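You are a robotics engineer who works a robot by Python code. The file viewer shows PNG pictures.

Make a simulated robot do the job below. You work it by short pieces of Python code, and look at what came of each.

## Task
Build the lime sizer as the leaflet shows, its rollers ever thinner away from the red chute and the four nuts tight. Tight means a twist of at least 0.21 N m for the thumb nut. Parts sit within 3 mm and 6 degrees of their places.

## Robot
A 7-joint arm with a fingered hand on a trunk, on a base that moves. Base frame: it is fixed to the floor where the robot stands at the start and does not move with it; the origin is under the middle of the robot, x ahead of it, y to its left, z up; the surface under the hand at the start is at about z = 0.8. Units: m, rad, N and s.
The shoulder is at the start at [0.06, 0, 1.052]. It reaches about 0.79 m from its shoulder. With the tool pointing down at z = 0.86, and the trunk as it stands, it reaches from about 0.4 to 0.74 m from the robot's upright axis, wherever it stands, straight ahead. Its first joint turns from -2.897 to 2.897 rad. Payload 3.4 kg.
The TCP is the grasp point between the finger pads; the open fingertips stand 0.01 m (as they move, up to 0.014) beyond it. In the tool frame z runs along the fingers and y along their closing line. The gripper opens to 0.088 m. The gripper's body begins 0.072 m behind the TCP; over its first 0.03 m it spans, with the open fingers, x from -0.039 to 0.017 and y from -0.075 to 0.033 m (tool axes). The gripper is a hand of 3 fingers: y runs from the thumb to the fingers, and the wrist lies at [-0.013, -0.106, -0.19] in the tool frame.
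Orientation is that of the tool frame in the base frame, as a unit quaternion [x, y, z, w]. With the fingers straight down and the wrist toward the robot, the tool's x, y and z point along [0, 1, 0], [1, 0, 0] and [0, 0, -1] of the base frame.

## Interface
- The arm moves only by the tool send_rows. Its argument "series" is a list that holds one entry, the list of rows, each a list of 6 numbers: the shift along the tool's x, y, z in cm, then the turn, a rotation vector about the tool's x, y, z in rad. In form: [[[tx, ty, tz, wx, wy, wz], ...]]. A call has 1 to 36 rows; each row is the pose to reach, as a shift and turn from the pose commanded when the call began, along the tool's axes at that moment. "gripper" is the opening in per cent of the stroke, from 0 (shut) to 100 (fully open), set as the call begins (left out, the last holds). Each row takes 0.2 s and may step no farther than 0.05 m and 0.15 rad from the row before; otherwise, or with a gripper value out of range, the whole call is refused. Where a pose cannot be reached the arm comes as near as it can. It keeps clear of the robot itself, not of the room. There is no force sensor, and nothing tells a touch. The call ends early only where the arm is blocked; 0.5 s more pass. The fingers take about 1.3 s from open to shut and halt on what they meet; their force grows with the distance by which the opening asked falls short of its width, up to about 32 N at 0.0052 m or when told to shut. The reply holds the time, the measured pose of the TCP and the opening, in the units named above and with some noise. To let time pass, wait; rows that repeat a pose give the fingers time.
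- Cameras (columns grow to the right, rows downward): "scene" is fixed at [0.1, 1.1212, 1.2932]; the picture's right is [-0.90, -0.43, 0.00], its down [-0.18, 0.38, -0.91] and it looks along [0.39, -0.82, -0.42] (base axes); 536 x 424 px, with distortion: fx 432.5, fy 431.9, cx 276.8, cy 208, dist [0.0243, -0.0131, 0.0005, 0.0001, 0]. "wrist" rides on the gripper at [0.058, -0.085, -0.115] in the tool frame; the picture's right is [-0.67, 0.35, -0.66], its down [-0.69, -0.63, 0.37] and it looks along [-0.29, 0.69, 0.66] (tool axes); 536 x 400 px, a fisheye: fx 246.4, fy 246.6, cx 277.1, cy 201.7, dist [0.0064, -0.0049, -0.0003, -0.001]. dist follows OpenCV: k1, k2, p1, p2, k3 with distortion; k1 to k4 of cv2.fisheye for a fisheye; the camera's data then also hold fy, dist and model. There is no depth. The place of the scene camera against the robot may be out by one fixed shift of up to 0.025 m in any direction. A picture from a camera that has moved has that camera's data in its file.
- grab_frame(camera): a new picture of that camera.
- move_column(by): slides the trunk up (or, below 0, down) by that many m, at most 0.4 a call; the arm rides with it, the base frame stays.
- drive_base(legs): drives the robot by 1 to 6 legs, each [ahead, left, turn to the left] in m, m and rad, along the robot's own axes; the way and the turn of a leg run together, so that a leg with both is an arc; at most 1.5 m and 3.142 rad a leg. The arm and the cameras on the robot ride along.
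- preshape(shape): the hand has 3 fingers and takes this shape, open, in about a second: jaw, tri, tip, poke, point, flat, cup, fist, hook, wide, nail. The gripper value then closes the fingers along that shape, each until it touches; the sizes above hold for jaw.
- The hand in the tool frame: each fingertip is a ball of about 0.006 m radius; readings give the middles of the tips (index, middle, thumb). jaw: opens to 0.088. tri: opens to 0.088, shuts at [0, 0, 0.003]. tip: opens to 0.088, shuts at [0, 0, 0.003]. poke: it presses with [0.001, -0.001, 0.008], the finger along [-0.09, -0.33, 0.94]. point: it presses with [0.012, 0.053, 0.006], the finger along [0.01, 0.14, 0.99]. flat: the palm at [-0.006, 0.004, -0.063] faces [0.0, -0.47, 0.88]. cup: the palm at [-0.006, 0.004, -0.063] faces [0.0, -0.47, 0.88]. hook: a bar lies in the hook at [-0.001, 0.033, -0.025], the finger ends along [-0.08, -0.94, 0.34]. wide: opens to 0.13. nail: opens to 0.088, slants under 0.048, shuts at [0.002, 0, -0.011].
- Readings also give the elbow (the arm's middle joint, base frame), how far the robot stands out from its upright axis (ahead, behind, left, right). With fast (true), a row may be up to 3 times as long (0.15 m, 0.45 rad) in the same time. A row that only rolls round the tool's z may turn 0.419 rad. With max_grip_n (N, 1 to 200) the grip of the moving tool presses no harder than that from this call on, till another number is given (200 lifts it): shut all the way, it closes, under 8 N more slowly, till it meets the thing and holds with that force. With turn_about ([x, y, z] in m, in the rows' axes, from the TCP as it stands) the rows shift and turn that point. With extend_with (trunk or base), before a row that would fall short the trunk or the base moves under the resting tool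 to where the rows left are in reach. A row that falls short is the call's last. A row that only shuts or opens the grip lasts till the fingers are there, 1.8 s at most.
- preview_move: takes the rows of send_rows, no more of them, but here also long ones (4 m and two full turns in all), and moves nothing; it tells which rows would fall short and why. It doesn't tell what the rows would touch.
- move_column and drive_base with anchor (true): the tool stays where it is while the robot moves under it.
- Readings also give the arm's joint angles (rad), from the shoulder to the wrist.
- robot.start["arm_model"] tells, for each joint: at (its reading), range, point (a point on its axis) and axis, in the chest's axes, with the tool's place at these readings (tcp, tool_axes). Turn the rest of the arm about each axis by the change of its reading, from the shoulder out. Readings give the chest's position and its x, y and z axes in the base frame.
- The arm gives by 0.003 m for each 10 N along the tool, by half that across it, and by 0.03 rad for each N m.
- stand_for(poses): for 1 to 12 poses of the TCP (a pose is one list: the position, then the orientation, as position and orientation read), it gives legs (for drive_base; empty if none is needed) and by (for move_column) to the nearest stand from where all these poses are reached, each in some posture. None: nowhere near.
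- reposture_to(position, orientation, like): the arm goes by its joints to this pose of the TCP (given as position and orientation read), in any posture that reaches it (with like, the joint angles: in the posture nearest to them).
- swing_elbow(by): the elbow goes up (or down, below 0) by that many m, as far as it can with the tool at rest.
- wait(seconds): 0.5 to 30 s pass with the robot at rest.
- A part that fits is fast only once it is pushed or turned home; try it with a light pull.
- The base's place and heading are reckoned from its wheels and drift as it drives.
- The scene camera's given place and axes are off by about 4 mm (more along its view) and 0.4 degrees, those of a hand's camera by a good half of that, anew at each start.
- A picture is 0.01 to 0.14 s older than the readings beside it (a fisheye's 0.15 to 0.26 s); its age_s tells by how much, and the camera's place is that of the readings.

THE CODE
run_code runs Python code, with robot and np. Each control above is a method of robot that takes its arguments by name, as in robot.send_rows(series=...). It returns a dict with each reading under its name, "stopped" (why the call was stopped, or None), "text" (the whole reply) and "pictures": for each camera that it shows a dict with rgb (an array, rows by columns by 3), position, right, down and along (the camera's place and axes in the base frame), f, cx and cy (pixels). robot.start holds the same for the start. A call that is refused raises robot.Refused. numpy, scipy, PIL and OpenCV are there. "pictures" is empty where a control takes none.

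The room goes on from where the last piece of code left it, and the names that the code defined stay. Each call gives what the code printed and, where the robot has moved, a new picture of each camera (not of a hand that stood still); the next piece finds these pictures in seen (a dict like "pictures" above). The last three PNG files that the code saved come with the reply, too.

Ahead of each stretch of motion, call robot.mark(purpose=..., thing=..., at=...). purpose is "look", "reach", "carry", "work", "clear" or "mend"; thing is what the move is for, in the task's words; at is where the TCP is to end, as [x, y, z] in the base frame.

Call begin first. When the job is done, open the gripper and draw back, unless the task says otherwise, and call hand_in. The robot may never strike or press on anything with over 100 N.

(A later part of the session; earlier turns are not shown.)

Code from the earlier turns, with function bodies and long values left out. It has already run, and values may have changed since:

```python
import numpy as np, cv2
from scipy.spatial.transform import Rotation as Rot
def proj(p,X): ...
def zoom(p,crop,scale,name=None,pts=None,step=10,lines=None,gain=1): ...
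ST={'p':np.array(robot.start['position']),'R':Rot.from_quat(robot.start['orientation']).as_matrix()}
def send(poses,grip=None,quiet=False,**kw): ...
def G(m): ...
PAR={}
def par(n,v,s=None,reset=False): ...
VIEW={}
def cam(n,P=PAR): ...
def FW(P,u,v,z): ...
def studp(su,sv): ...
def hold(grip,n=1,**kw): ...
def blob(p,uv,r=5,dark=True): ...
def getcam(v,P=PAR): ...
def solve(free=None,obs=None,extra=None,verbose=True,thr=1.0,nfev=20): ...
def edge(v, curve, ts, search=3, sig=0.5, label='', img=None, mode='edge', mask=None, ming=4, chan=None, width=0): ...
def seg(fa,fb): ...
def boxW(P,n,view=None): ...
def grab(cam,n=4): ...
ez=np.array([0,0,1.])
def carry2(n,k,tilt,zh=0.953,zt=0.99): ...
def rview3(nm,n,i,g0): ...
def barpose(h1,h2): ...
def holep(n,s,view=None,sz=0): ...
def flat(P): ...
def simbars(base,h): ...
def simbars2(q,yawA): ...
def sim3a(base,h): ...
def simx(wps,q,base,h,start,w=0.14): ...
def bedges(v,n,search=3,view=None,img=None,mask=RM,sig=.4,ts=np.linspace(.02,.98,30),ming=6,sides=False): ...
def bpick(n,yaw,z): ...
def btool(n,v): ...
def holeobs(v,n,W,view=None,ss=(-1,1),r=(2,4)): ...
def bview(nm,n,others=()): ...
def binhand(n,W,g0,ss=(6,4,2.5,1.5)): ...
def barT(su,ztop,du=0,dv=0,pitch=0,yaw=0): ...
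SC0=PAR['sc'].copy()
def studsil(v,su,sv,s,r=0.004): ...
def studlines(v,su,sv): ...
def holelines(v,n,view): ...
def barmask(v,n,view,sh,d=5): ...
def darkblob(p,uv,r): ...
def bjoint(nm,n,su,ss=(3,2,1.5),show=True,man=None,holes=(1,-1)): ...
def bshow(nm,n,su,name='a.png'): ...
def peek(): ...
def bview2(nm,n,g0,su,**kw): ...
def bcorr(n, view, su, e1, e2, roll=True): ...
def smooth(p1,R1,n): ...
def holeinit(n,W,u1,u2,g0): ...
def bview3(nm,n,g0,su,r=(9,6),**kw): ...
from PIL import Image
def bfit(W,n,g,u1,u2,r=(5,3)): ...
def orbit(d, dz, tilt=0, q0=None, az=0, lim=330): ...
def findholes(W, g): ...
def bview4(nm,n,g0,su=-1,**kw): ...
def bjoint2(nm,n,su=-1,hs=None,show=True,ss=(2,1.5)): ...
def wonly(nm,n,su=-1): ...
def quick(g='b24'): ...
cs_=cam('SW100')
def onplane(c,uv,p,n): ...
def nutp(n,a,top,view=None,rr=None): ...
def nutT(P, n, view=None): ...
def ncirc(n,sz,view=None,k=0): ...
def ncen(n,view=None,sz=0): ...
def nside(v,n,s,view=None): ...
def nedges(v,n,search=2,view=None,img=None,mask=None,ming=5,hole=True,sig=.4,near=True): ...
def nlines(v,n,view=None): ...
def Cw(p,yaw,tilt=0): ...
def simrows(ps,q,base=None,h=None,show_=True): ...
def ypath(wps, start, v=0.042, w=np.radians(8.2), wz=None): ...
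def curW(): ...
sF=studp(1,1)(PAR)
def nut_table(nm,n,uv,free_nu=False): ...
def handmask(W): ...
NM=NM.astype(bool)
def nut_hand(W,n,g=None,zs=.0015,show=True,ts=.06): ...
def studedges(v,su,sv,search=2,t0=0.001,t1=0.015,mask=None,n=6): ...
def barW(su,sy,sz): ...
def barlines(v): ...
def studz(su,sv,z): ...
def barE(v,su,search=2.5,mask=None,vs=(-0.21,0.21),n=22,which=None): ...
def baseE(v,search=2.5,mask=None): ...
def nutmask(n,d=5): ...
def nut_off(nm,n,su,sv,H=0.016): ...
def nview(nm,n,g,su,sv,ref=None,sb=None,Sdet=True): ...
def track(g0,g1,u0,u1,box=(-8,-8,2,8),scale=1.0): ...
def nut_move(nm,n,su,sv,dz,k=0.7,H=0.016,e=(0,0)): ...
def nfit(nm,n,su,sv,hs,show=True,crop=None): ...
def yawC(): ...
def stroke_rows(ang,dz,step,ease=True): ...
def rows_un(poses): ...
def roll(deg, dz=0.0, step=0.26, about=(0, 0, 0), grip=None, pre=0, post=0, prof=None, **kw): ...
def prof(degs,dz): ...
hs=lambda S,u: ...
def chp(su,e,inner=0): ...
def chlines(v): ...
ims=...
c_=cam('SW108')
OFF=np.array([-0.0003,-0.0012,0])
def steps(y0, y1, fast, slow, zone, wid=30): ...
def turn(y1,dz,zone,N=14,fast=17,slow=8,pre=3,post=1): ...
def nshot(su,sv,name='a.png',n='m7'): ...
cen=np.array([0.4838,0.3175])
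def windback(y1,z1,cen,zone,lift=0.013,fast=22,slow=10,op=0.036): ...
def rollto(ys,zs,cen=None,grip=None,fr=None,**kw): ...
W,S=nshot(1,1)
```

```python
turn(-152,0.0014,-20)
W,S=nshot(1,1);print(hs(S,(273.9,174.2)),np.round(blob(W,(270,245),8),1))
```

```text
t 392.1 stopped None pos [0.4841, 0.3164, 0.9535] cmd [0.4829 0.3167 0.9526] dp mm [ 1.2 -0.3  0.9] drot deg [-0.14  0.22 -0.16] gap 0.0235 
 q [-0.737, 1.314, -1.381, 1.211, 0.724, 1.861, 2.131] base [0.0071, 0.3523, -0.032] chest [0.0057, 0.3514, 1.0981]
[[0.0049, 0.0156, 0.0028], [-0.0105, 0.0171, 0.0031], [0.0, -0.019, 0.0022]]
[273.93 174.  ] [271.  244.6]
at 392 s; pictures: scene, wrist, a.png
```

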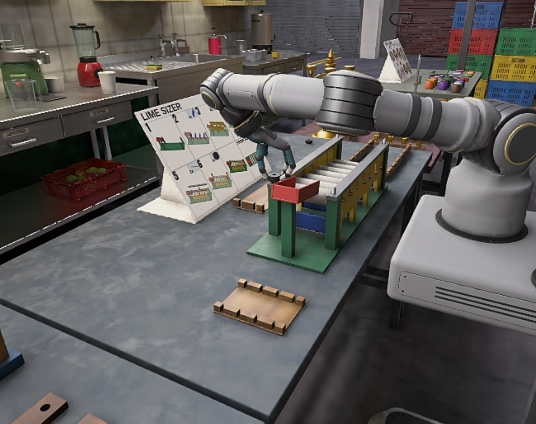

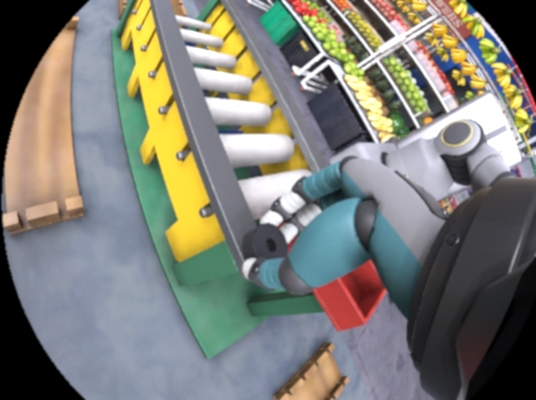

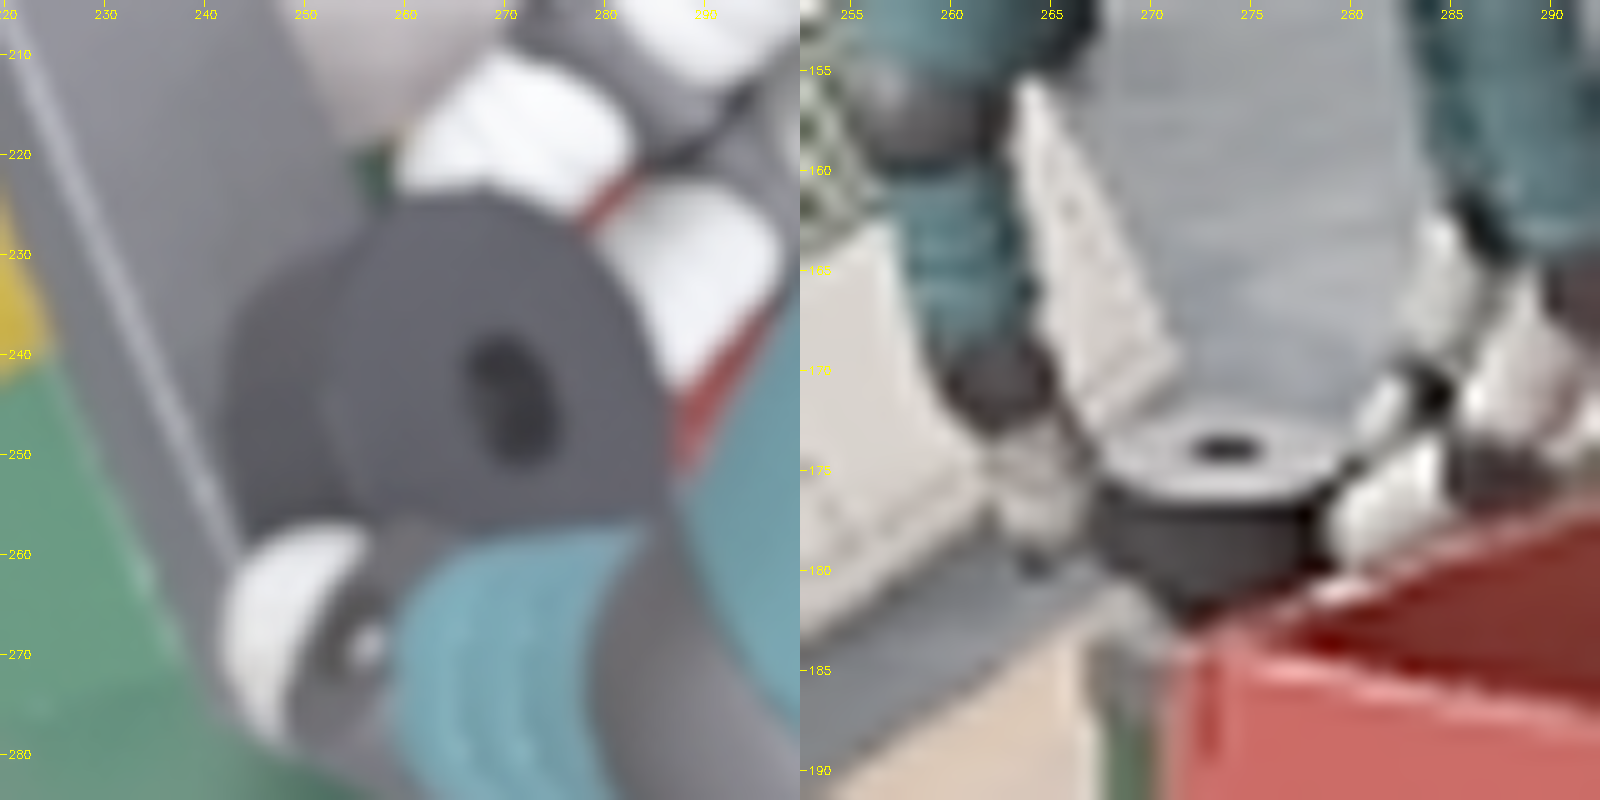

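```python
SH=[('place',VIEW['SW106']['p']),('164',VIEW['SW107']['p']),('317',VIEW['SW108']['p']),('599',S)]
def nheight(S,su,sv,z0=0.956,show=False):
    VIEW['tmp']=dict(p=S,st=ST['st']);PAR['sc']=SC0.copy();s=studp(su,sv)(PAR)
    par('q',[s[0],s[1],z0,np.pi,0,0],[.0002,.0002,.01,1e-4,1e-4,1e-4],reset=True)
    o,R=boxW(PAR,'q');c=R.T@(cam('tmp')['position']-o);a0=np.arctan2(c[1],c[0]);out=[]
    for sr in(1.5,1.0):
        E=edge('tmp',ncirc('q',0),a0+np.linspace(-.7,.7,15),sr,.3,'near',ming=8)
        solve(['q'],E,[],verbose=False)
    return 1000*(PAR['q'][2]-s[2])
for k,X in SH:
    g=X['rgb'].astype(float).mean(2);print(k,round(nheight(X,1,1),2),np.round(g[171:180,272:276].mean(1)))
```

```text
place 6.8 [128. 145.  63. 108. 158.  27.  39.  91. 109.]
164 6.28 [125. 168.  93. 106. 178.  78.  35.  40.  41.]
317 5.63 [119. 166. 112.  85. 167. 107.  29.  35.  36.]
599 4.6 [118. 142. 148.  57. 151. 173.  31.  34.  37.]
at 392 s; pictures: none, as the robot has not moved
```

```python
def cycle(su,sv,h,cen,ya,yb,zone,N=14,depth=0.003,Sfit=True,zc=0.0):
    zg=studp(su,sv)(PAR)[2]+h/1000-depth+zc;adv=1.25e-3*(ya-yb)/360
    windback(ya,zg,cen,zone,slow=11)
    turn(yb,adv,zone,N=N,fast=20,slow=9,post=0)
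    W,S=nshot(su,sv)
    h2=nheight(S,su,sv,studp(su,sv)(PAR)[2]+h/1000-adv*0.6) if Sfit else h-adv*1000
    print('>>> height',round(h2,2),'drop',round(h-h2,2),'of',round(adv*1000,2));return h2,W,S
h=4.6;ims=[]
for k in range(3):
    h2,W,S=cycle(1,1,h,cen,136,-156,-20);ims.append(np.array(Image.open('a.png'))[::2,::2]);dr=h-h2;h=h2
    if dr<0.5 or ST['r']['stopped']:break
Image.fromarray(np.vstack(ims)).save('b.png')
```

```text
t 398.0 stopped None pos [0.4829, 0.3175, 0.9524] cmd [0.4827 0.3181 0.9528] dp mm [ 0.2 -0.6 -0.4] drot deg [ 0.3  -0.12 -0.2 ] gap 0.0364 
 q [0.197, 0.838, 0.061, 1.182, 0.307, 1.67, -2.597] base [0.0071, 0.3523, -0.032] chest [0.0063, 0.3495, 1.0971]
[[0.0051, 0.0238, 0.0028], [-0.0088, 0.0243, 0.0032], [-0.0009, -0.0255, 0.0032]]
t 403.4 stopped None pos [0.4827, 0.318, 0.9516] cmd [0.4828 0.3167 0.9518] dp mm [-0.1  1.3 -0.2] drot deg [-0.73 -0.07  0.24] gap 0.0227 
 q [-0.724, 1.312, -1.374, 1.201, 0.737, 1.881, 2.197] base [0.0071, 0.3524, -0.032] chest [0.005, 0.3497, 1.0977]
[[0.005, 0.0167, 0.0035], [-0.0088, 0.0154, 0.0027], [0.0015, -0.0189, 0.002]]
>>> height 3.65 drop 0.95 of 1.01
t 409.2 stopped None pos [0.484, 0.318, 0.9515] cmd [0.4827 0.3181 0.9519] dp mm [ 1.3 -0.1 -0.4] drot deg [ 0.15 -0.06  0.05] gap 0.0359 
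 q [0.302, 0.85, 0.239, 1.187, 0.194, 1.648, -2.536] base [0.0071, 0.3523, -0.032] chest [0.0052, 0.3497, 1.0973]
[[0.0055, 0.0238, 0.0031], [-0.0089, 0.0238, 0.0034], [0.0007, -0.0252, 0.0022]]
t 414.6 stopped None pos [0.4847, 0.3156, 0.9525] cmd [0.4828 0.3167 0.9509] dp mm [ 1.9 -1.1  1.6] drot deg [-0.67  0.02  0.65] gap 0.0214 
 q [-0.716, 1.3, -1.349, 1.196, 0.716, 1.869, 2.199] base [0.0071, 0.3523, -0.032] chest [0.0065, 0.3486, 1.0973]
[[0.0068, 0.0152, 0.0032], [-0.0087, 0.0172, 0.0031], [-0.0051, -0.0182, 0.0018]]
>>> height 2.65 drop 1.0 of 1.01
t 420.6 stopped None pos [0.4818, 0.3174, 0.9505] cmd [0.4827 0.3181 0.9509] dp mm [-0.9 -0.7 -0.4] drot deg [ 0.06  0.15 -0.1 ] gap 0.0358 
 q [0.312, 0.85, 0.257, 1.189, 0.185, 1.649, -2.525] base [0.0071, 0.3523, -0.032] chest [0.0051, 0.3498, 1.0965]
[[0.0049, 0.0233, 0.0038], [-0.0093, 0.0239, 0.004], [0.0001, -0.025, 0.0023]]
t 426.2 stopped None pos [0.4803, 0.3064, 0.9505] cmd [0.4828 0.3167 0.9499] dp mm [ -2.5 -10.3   0.6] drot deg [-0.35 -0.32 -0.33] gap 0.0004 
 q [-0.703, 1.278, -1.321, 1.213, 0.693, 1.847, 2.213] base [0.0071, 0.3523, -0.032] chest [0.0044, 0.3477, 1.097]
[[0.0058, 0.0021, 0.0015], [-0.0091, 0.0122, 0.0062], [-0.0023, 0.0122, -0.0071]]
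>>> height 2.61 drop 0.05 of 1.01
at 426 s; pictures: scene, wrist, a.png, b.png
```

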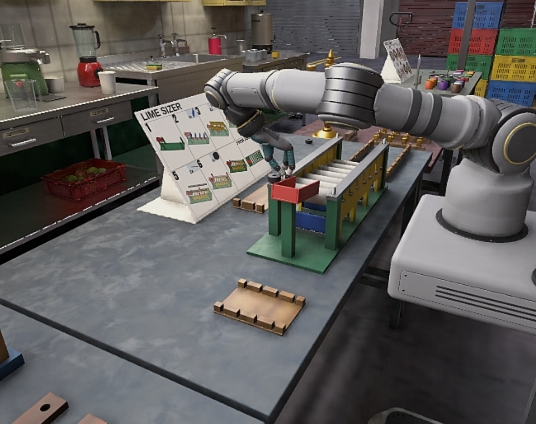

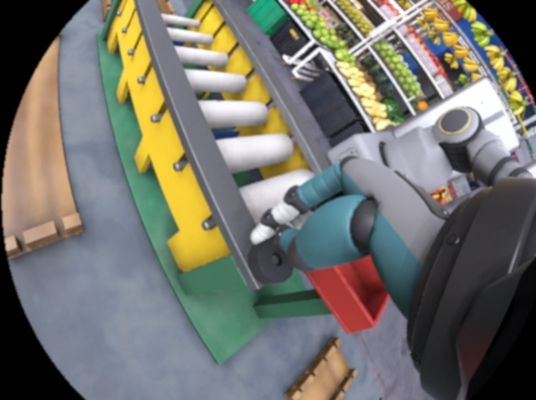

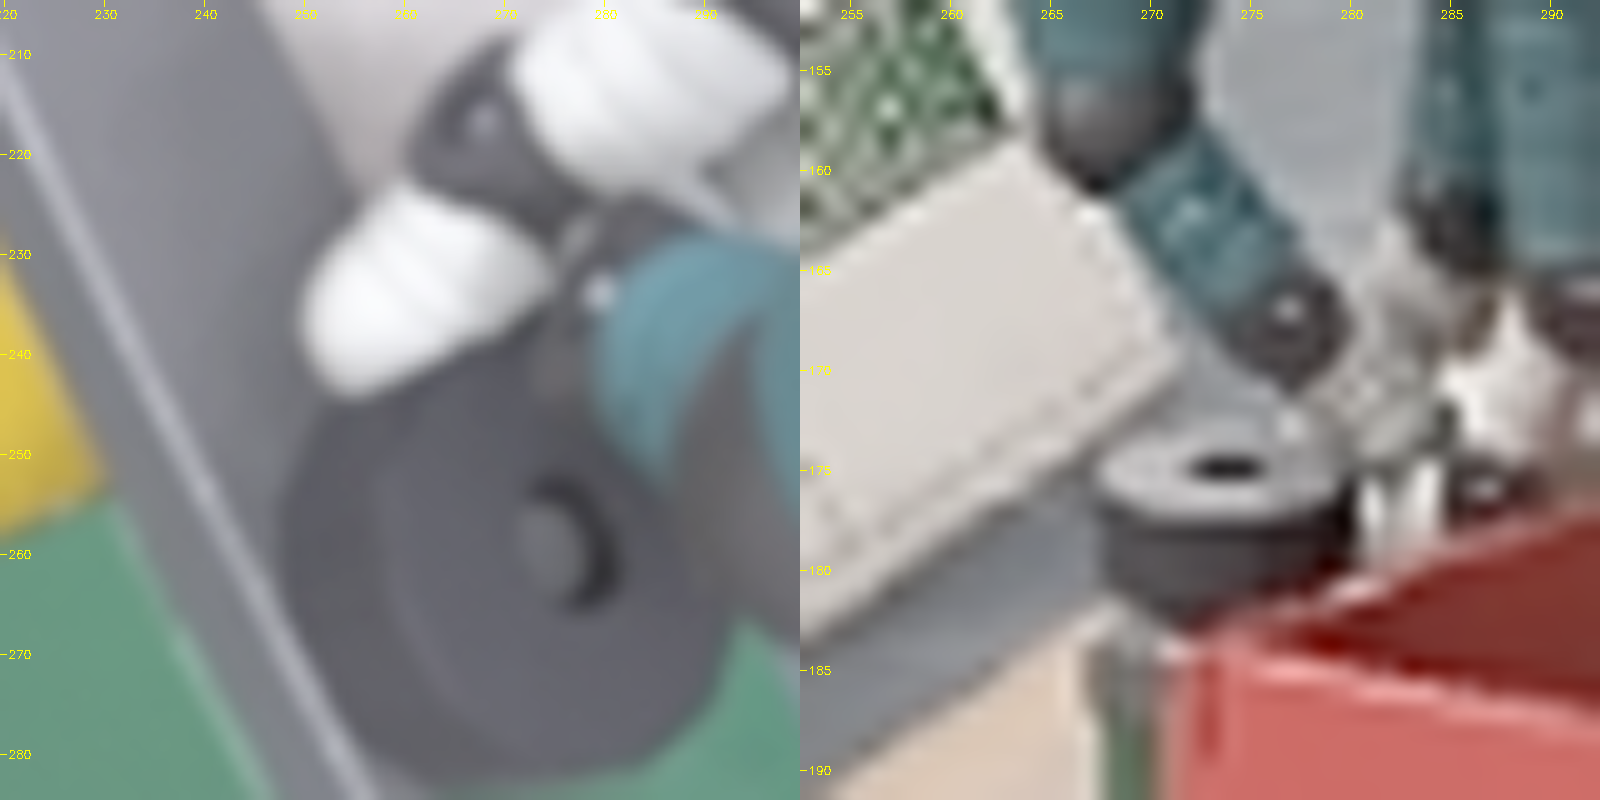

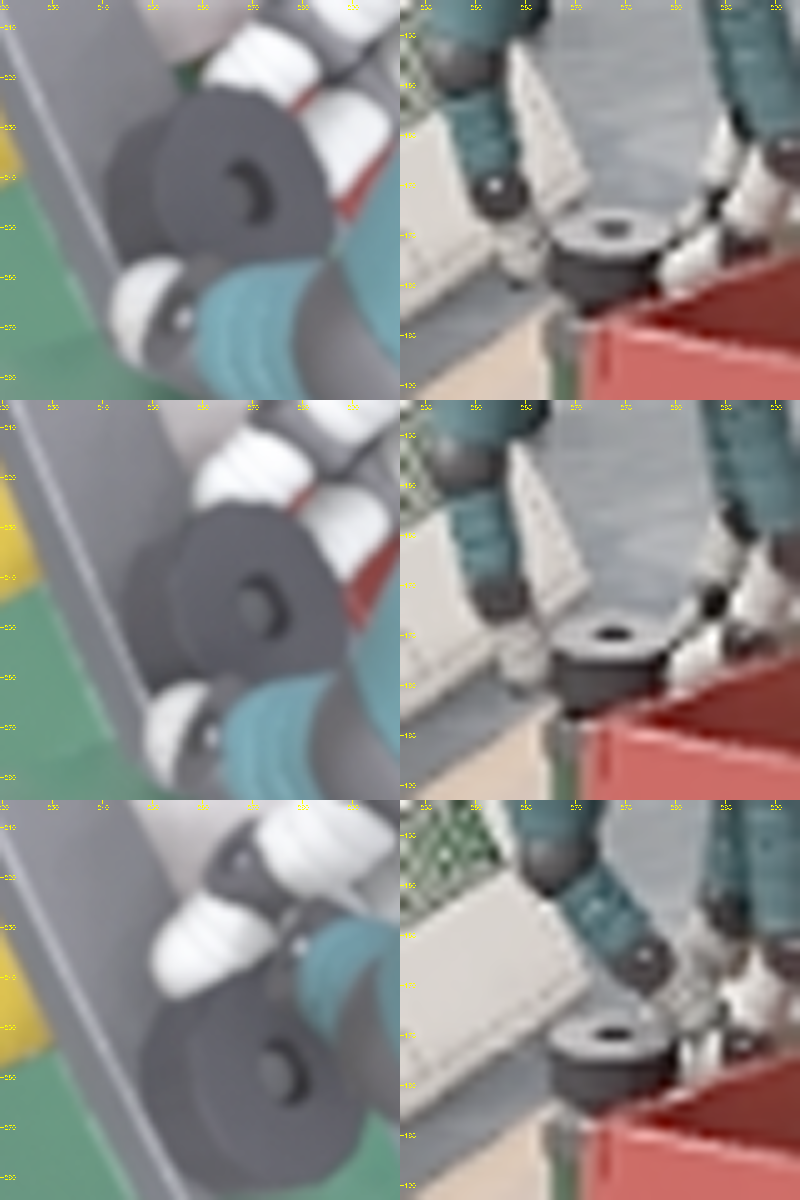

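```python
robot.mark(purpose='work',thing='thumb nut',at=[0.484,0.3175,0.95])
send([(ST['p']+[0,-0.004,0.002],ST['R']),(ST['p']+[0,-0.004,0.012],ST['R'])],G(0.036));print(ST['r']['fingertips'])
windback(-70,0.9498,cen,-20,lift=0.016)
W,S=nshot(1,1);print(np.round(blob(W,(270,245),8),1))
zoom(S,(245,115,405,225),7,'b.png',step=0,lines=chlines('SW108')+studlines('SW108',-1,1)+studlines('SW108',-1,-1)+studlines('SW108',1,-1))
```

```text
t 427.1 stopped None pos [0.4833, 0.3129, 0.9614] cmd [0.4828 0.3127 0.9619] dp mm [ 0.5  0.2 -0.5] drot deg [-0.03 -0.25 -0.01] gap 0.0387 
 q [-0.705, 1.257, -1.328, 1.201, 0.682, 1.871, 2.204] base [0.0072, 0.3526, -0.032] chest [0.0061, 0.3504, 1.0974]
[[0.0045, 0.0243, 0.0027], [-0.0103, 0.024, 0.0037], [0.0004, -0.0309, 0.0033]]
t 429.7 stopped None pos [0.4861, 0.3163, 0.9503] cmd [0.4845 0.3165 0.9498] dp mm [ 1.6 -0.2  0.5] drot deg [ 0.07  0.25 -0.3 ] gap 0.0372 
 q [-1.236, 0.932, -1.328, 1.946, 0.407, 0.735, 1.054] base [0.0071, 0.3523, -0.032] chest [0.0062, 0.3513, 1.0983]
[[0.0045, 0.0243, 0.0027], [-0.0103, 0.024, 0.0037], [-0.0005, -0.0251, 0.0021]]
[272.8 242.6]
at 430 s; pictures: scene, wrist, a.png, b.png
```

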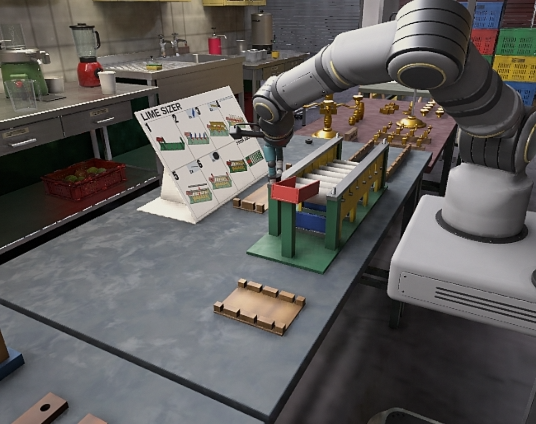

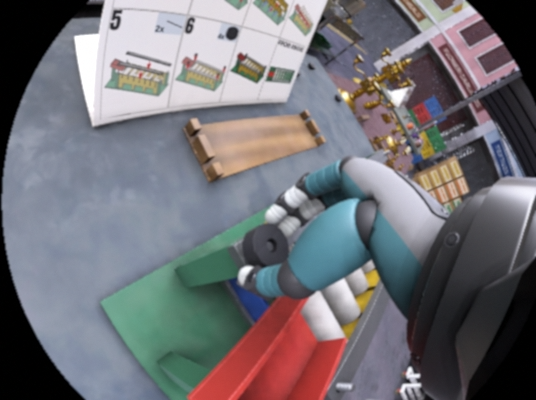

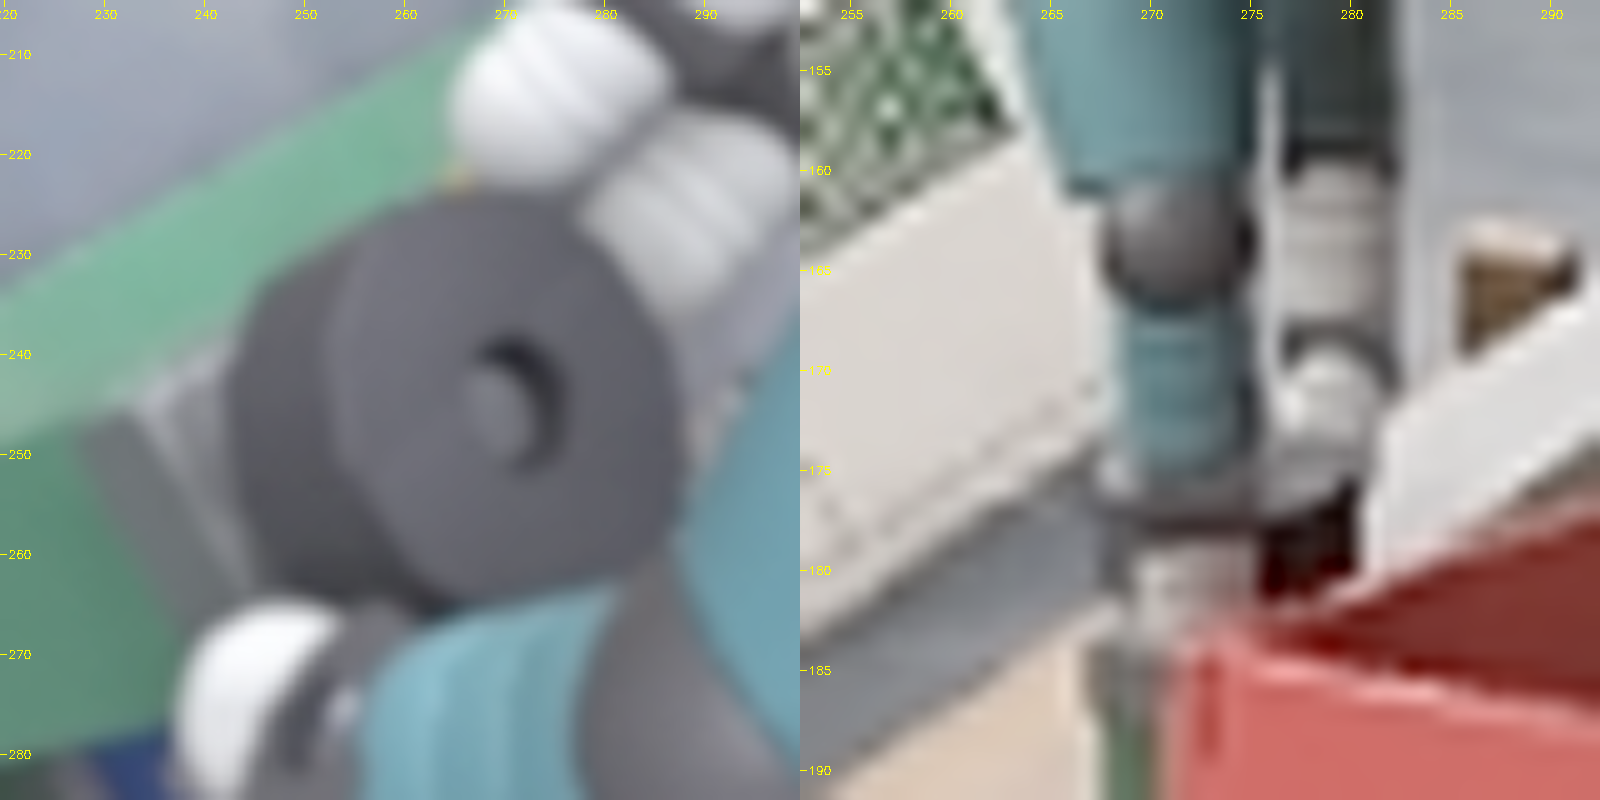

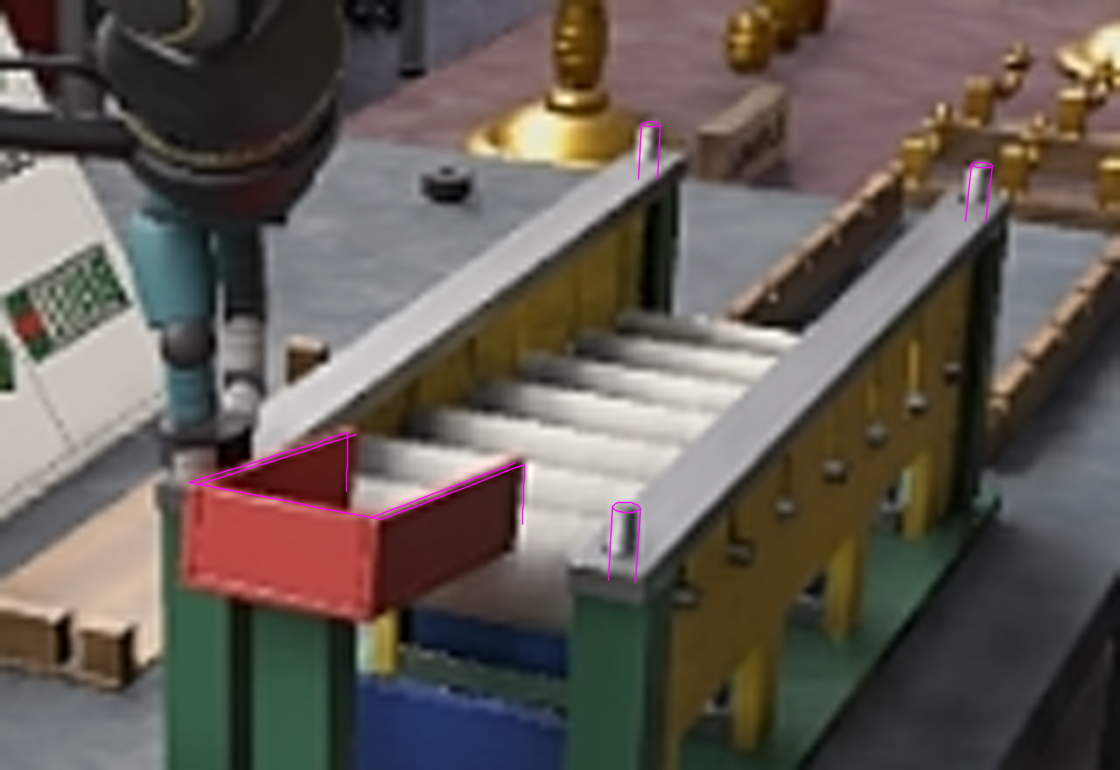

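```python
PAR['nu'][:]=[0.0146,0.0115,0.004]
def nangle(W,g=None,show=None,mask=None,verbose=True):
    mask=NM if mask is None else mask
    g=np.array([-0.0003,-0.0012,-0.004,0,0,0]) if g is None else g.copy();n='a_'
    par(n,g,[.004,.004,.001,.015,.015,1e-4],reset=True);c=getcam('tool')
    for s in(4,3,2,1.5):solve([n],nedges('tool',n,s,img=W['rgb'],mask=mask,ming=3,hole=False),[],verbose=False)
    o,R=boxW(PAR,n);cc=R.T@(c['position']-o);a0=np.arctan2(cc[1],cc[0]);A=[];Rr=[];K=[]
    for k,(sz,ts) in enumerate(((0,a0+np.arange(1.55,4.75,.05)),(0,a0+np.arange(-1.4,1.4,.05)),(1,a0+np.arange(-1.4,1.4,.05)))):
        E=edge('tool',ncirc(n,sz),ts,1.8,.4,'',img=W['rgb'],mask=mask,ming=2.5)
        if not E:continue
        for uv in E[0][2]:
            X=R.T@(onplane(c,uv,o+R[:,2]*sz*PAR['nu'][1],R[:,2])-o);A.append(np.arctan2(X[1],X[0]));Rr.append(np.hypot(X[0],X[1]));K.append(k)
    A,Rr,K=map(np.array,(A,Rr,K));cols=[]
    for k in range(3):
        m=(K==k)*1.
        if m.sum()>3:cols+=[m,m*np.cos(A),m*np.sin(A)]+([m*np.cos(3*A),m*np.sin(3*A)] if m.sum()>25 else [])
    B=np.c_[np.cos(12*A),np.sin(12*A),np.array(cols).T];w=np.ones(len(A))
    for it in range(5):
        x=np.linalg.lstsq(B*w[:,None],Rr*w,rcond=None)[0];e=Rr-B@x;w=1/np.sqrt(1+(e/1.5e-4)**2)
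    ph=np.degrees(np.arctan2(x[1],x[0]))/12;amp=np.hypot(x[0],x[1]);sd=np.degrees(1.5*np.median(np.abs(e))/amp/np.sqrt(len(A)/6))/12
    my=np.degrees(np.arctan2(ST['mR'][1,1],ST['mR'][0,1]))
    if verbose:print('centre',np.round(PAR[n][:3]*1000,1),'phase in hand %.1f amp %.2f sd %.1f n %d | world cw angle mod 30: %.1f'%(ph,amp*1000,sd,len(A),(ph-my)%30))
    if show:
        a=np.radians(ph+np.arange(13)*30);L=[proj(c,o+(R@np.c_[0.015*np.cos(a),0.015*np.sin(a),np.full(13,sz*PAR['nu'][1])].T).T) for sz in(0,1)]
        Image.fromarray(np.hstack([zoom(W,(228,205,300,285),10,None,step=10,gain=1.6,lines=l) for l in(L,None)])).save(show)
    return (ph-my)%30
a0=nangle(W,show='a.png')
print(nangle(grab('wrist',10)))
```

```text
centre [-0.9 -0.1 -4.2] phase in hand 4.5 amp 0.19 sd 0.6 n 90 | world cw angle mod 30: 14.8
centre [-0.9 -0.1 -4.2] phase in hand 4.6 amp 0.18 sd 0.6 n 90 | world cw angle mod 30: 14.9
14.923505970350803
at 430 s; pictures: a.png
```

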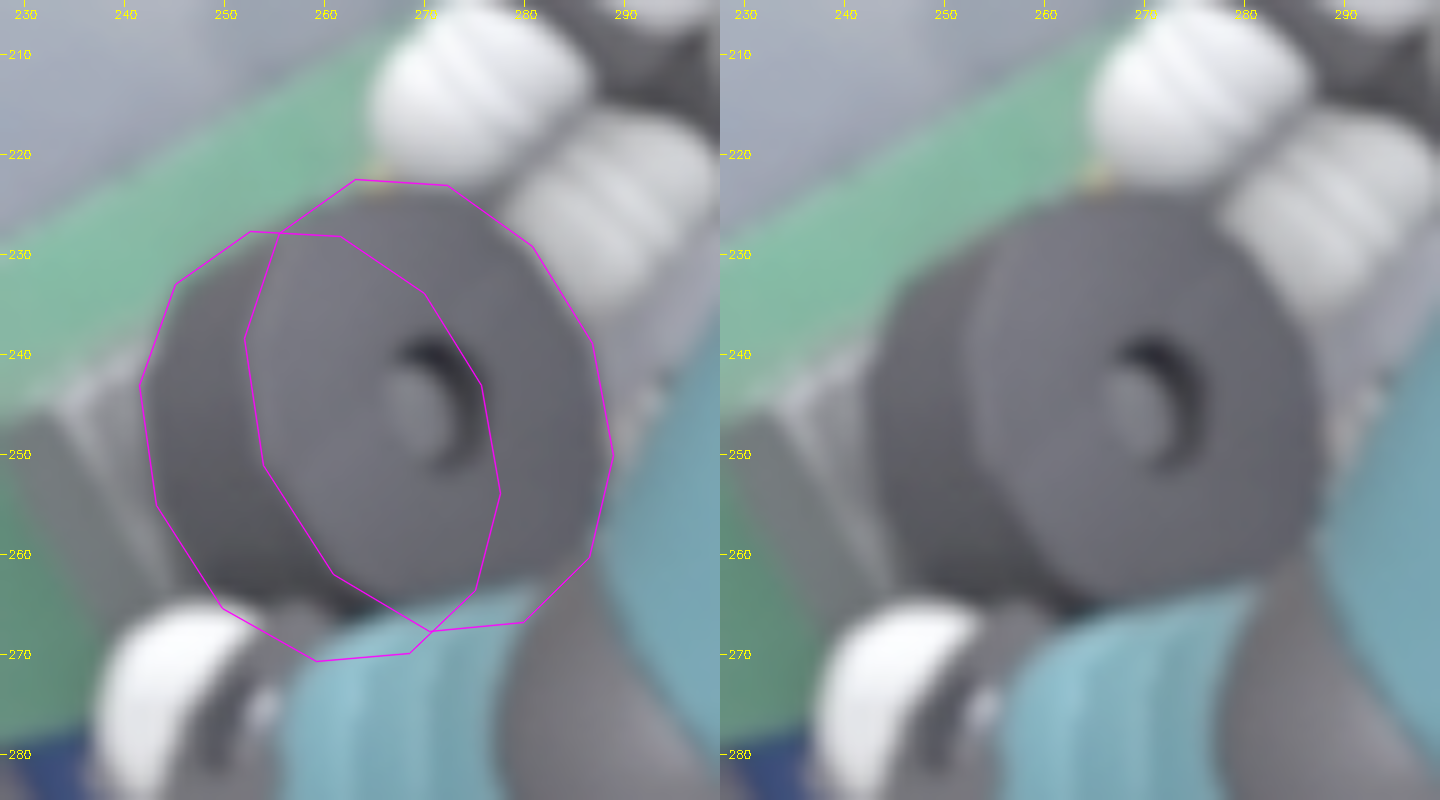

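```python
def rep(tag,show=None):
    W=grab('wrist',8);dp=ST['mR'].T@(ST['mp']-ST['p']);dr=Rot.from_matrix(ST['R'].T@ST['mR']).as_rotvec()
    print(tag,'yaw',ST['yaw'],'dp tool',np.round(dp*1000,1),'drot tool',np.round(np.degrees(dr),2));a=nangle(W,show=show);return W,a
hold(0,1,max_grip_n=200);print(ST['r']['fingertips'])
Wa,a1=rep('shut')
z=ST['p'][2];rollto(ST['yaw']-np.array([4,10,15,15.]),[z]*4)
Wb,a2=rep('15',show='a.png')
```

```text
t 431.1 stopped None pos [0.4862, 0.3162, 0.9503] cmd [0.4845 0.3165 0.9498] dp mm [ 1.7 -0.3  0.5] drot deg [ 0.07  0.25 -0.42] gap 0.0218 
 q [-1.236, 0.932, -1.328, 1.946, 0.407, 0.735, 1.054] base [0.0071, 0.3523, -0.032] chest [0.0062, 0.3512, 1.0983]
[[0.0032, 0.0155, 0.0026], [-0.0093, 0.014, 0.0024], [-0.0016, -0.0203, 0.0015]]
shut yaw -70.0 dp tool [ 1.5  0.8 -0.5] drot tool [ 0.15 -0.21  0.42]
centre [-0.9 -1.1 -4.2] phase in hand 5.8 amp 0.19 sd 0.5 n 92 | world cw angle mod 30: 16.2
t 432.2 stopped None pos [0.4865, 0.3163, 0.9501] cmd [0.4842 0.3163 0.9498] dp mm [ 2.3 -0.   0.3] drot deg [-0.23  0.1  -0.19] gap 0.0155 
 q [-1.183, 1.044, -1.339, 1.819, 0.433, 0.955, 1.272] base [0.0071, 0.3523, -0.032] chest [0.0067, 0.3511, 1.0983]
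[[0.0059, 0.0146, 0.0029], [-0.0116, 0.0123, 0.0027], [-0.0062, -0.0196, 0.0019]]
15 yaw -85.0 dp tool [ 2.3  0.2 -0.3] drot tool [-0.22 -0.12  0.19]
centre [-2.  -0.2 -4.3] phase in hand -6.2 amp 0.17 sd 0.6 n 85 | world cw angle mod 30: 19.0
at 432 s; pictures: scene, wrist, a.png
```

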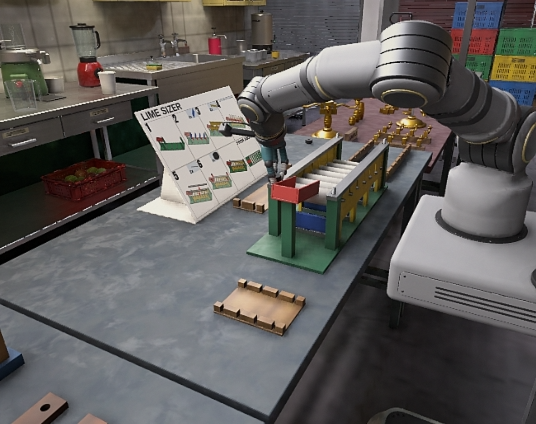

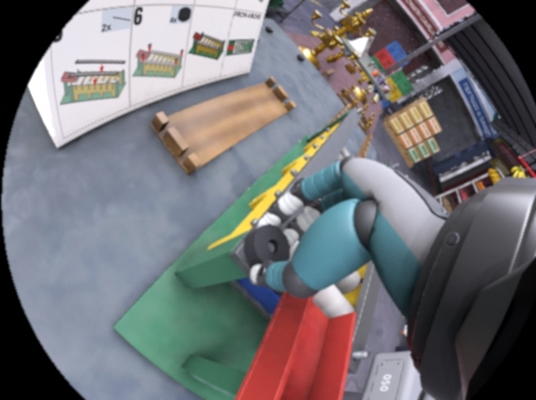

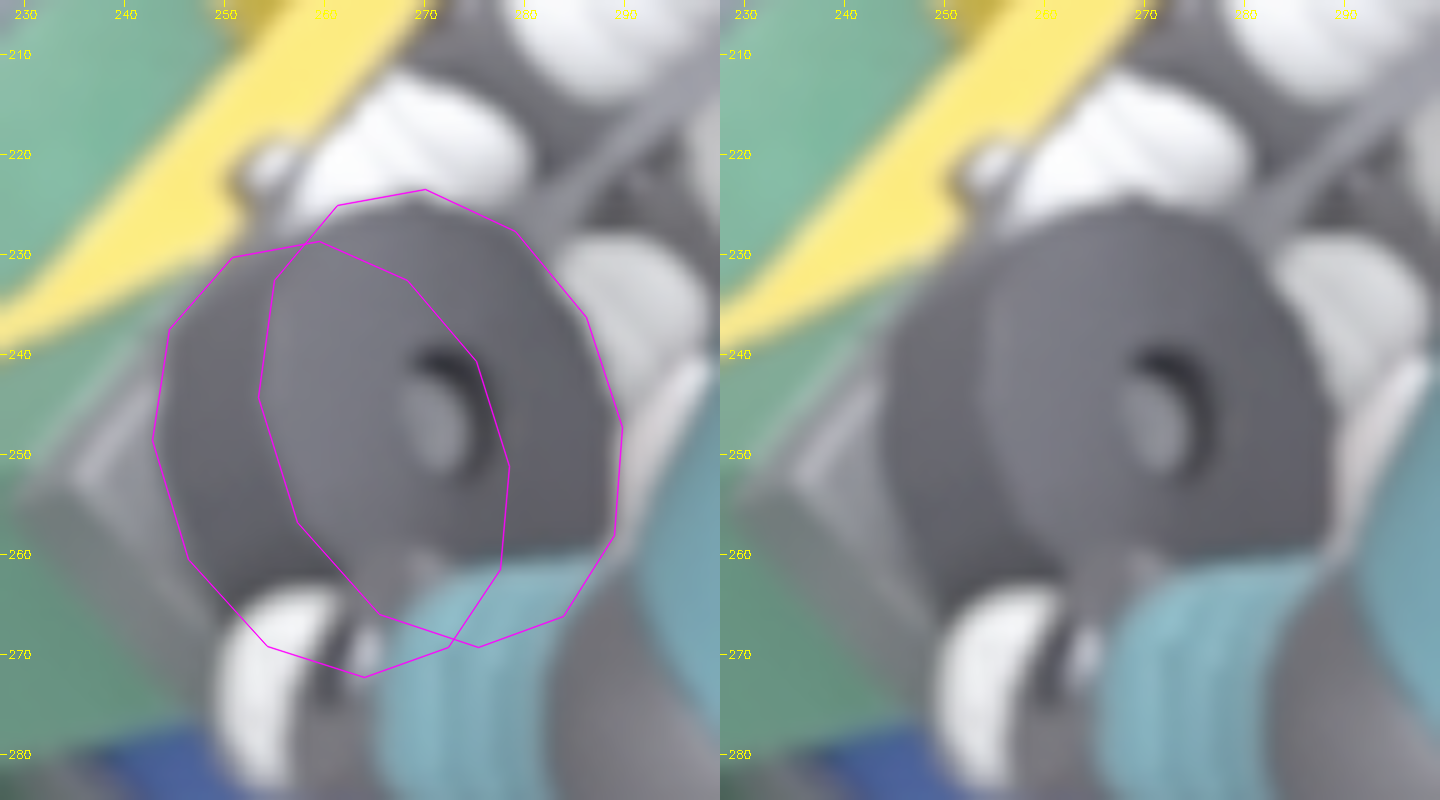

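```python
rollto(ST['yaw']-np.array([4,10,15,15.]),[z]*4)
Wc,a3=rep('30',show='a.png')
```

```text
t 433.3 stopped None pos [0.4863, 0.315, 0.9493] cmd [0.4839 0.3163 0.9498] dp mm [ 2.4 -1.3 -0.5] drot deg [-0.34  0.03  0.6 ] gap 0.0153 
 q [-1.1, 1.117, -1.337, 1.682, 0.459, 1.164, 1.468] base [0.0071, 0.3523, -0.032] chest [0.0069, 0.3507, 1.0978]
[[0.0079, 0.0124, 0.003], [-0.0123, 0.0137, 0.0028], [-0.0062, -0.0196, 0.0019]]
30 yaw -100.0 dp tool [2.6 0.9 0.5] drot tool [-0.34  0.03 -0.6 ]
centre [-3.2 -0.1 -4.4] phase in hand 11.0 amp 0.15 sd 1.1 n 84 | world cw angle mod 30: 20.4
at 433 s; pictures: scene, wrist, a.png
```

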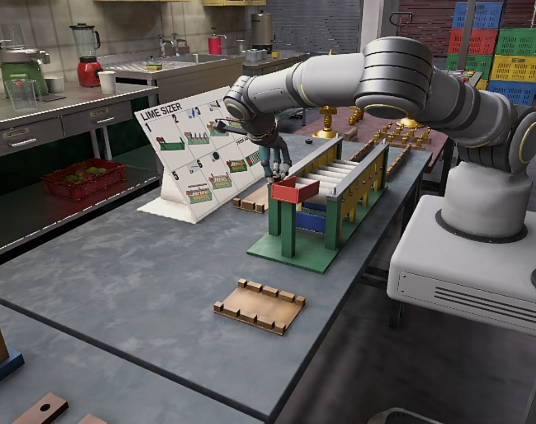

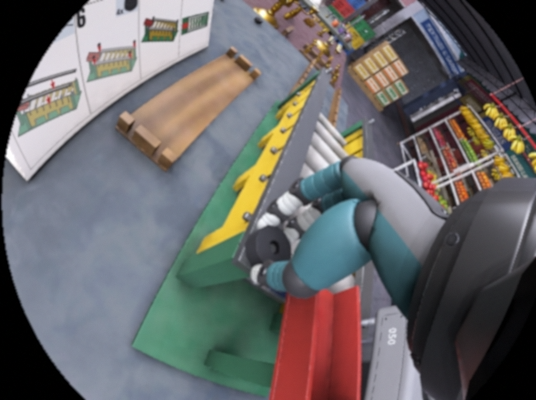

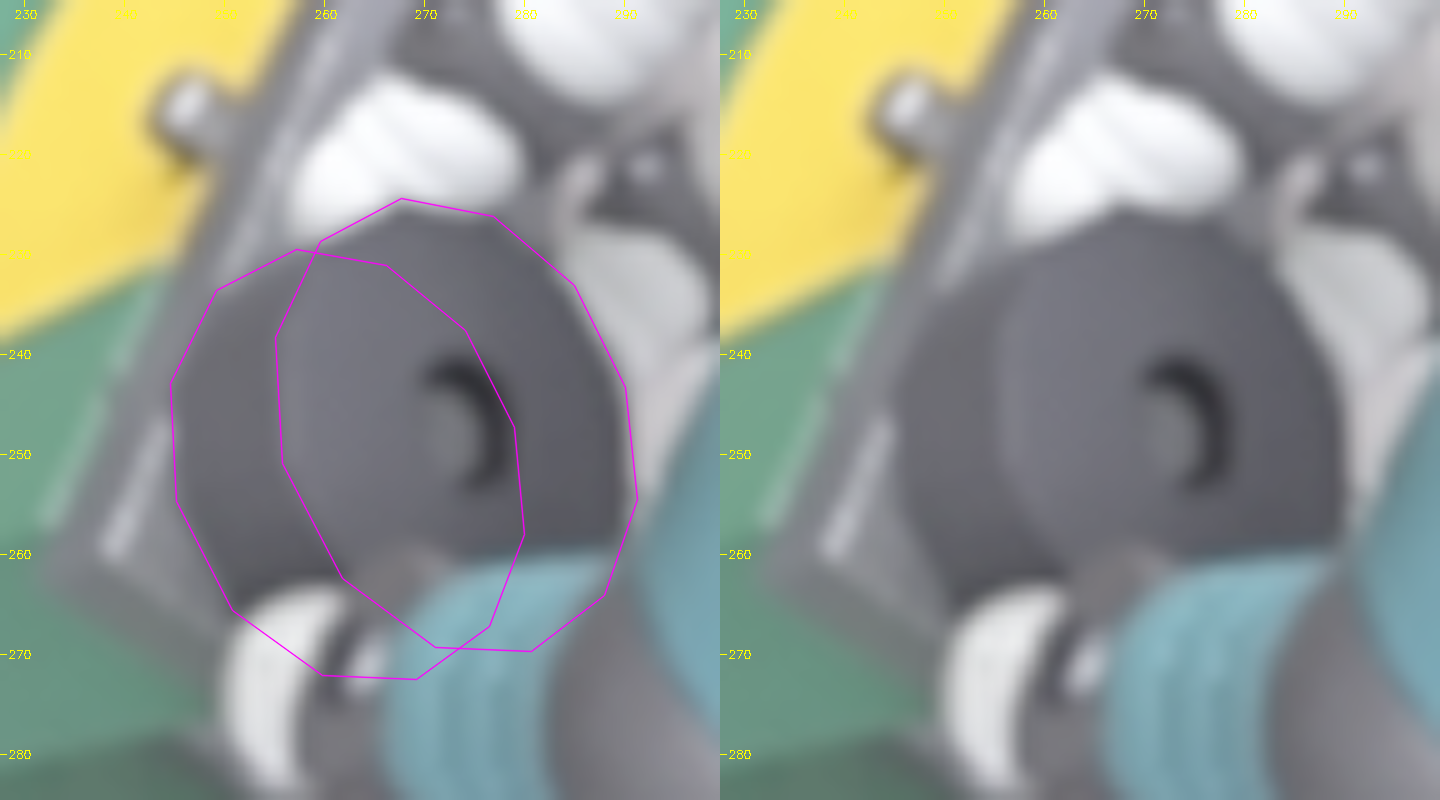

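```python
rollto(ST['yaw']-np.array([4,10,15,15.]),[z]*4)
Wd,a4=rep('45',show='a.png');q_load=ST['q'].copy();mR_l=ST['mR'].copy();mp_l=ST['mp'].copy()
robot.mark(purpose='clear',thing='thumb nut',at=(ST['p']+[0,0,0.06]).tolist())
hold(G(0.04),1);print(ST['r']['fingertips'])
We,a5=rep('open',show='b.png')
print('spring back',np.round(np.degrees(Rot.from_matrix(mR_l.T@ST['mR']).as_rotvec()),2),np.round(1000*ST['mR'].T@(ST['mp']-mp_l),1),np.round(ST['q']-q_load,3))
```

```text
t 434.3 stopped None pos [0.4845, 0.3148, 0.9501] cmd [0.4836 0.3163 0.9498] dp mm [ 0.9 -1.5  0.3] drot deg [-0.22  0.05  1.23] gap 0.0152 
 q [-1.005, 1.171, -1.328, 1.546, 0.489, 1.365, 1.658] base [0.0071, 0.3523, -0.032] chest [0.0067, 0.3491, 1.097]
[[0.0048, 0.0131, 0.0031], [-0.0123, 0.0128, 0.0033], [-0.0041, -0.019, 0.0021]]
45 yaw -115.0 dp tool [ 1.5  1.  -0.3] drot tool [-0.22  0.05 -1.23]
centre [-3.5  0.  -4.1] phase in hand 8.9 amp 0.17 sd 0.6 n 85 | world cw angle mod 30: 2.6
t 435.7 stopped None pos [0.4838, 0.3167, 0.9493] cmd [0.4836 0.3163 0.9498] dp mm [ 0.2  0.4 -0.5] drot deg [-0.22  0.05  0.04] gap 0.0407 
 q [-1.002, 1.171, -1.326, 1.543, 0.492, 1.377, 1.669] base [0.007, 0.3524, -0.032] chest [0.0056, 0.3506, 1.0973]
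[[0.0052, 0.0265, 0.0031], [-0.0097, 0.0264, 0.0025], [-0.001, -0.0264, 0.0026]]
open yaw -115.0 dp tool [ 0.  -0.5  0.5] drot tool [-0.22  0.05 -0.04]
centre [-0.3  1.  -4.3] phase in hand 5.9 amp 0.22 sd 0.4 n 87 | world cw angle mod 30: 0.9
spring back [-0.   -0.    1.19] [-1.4 -1.4  0.8] [ 0.003  0.     0.002 -0.003  0.003  0.012  0.011]
at 436 s; pictures: scene, wrist, a.png, b.png
```

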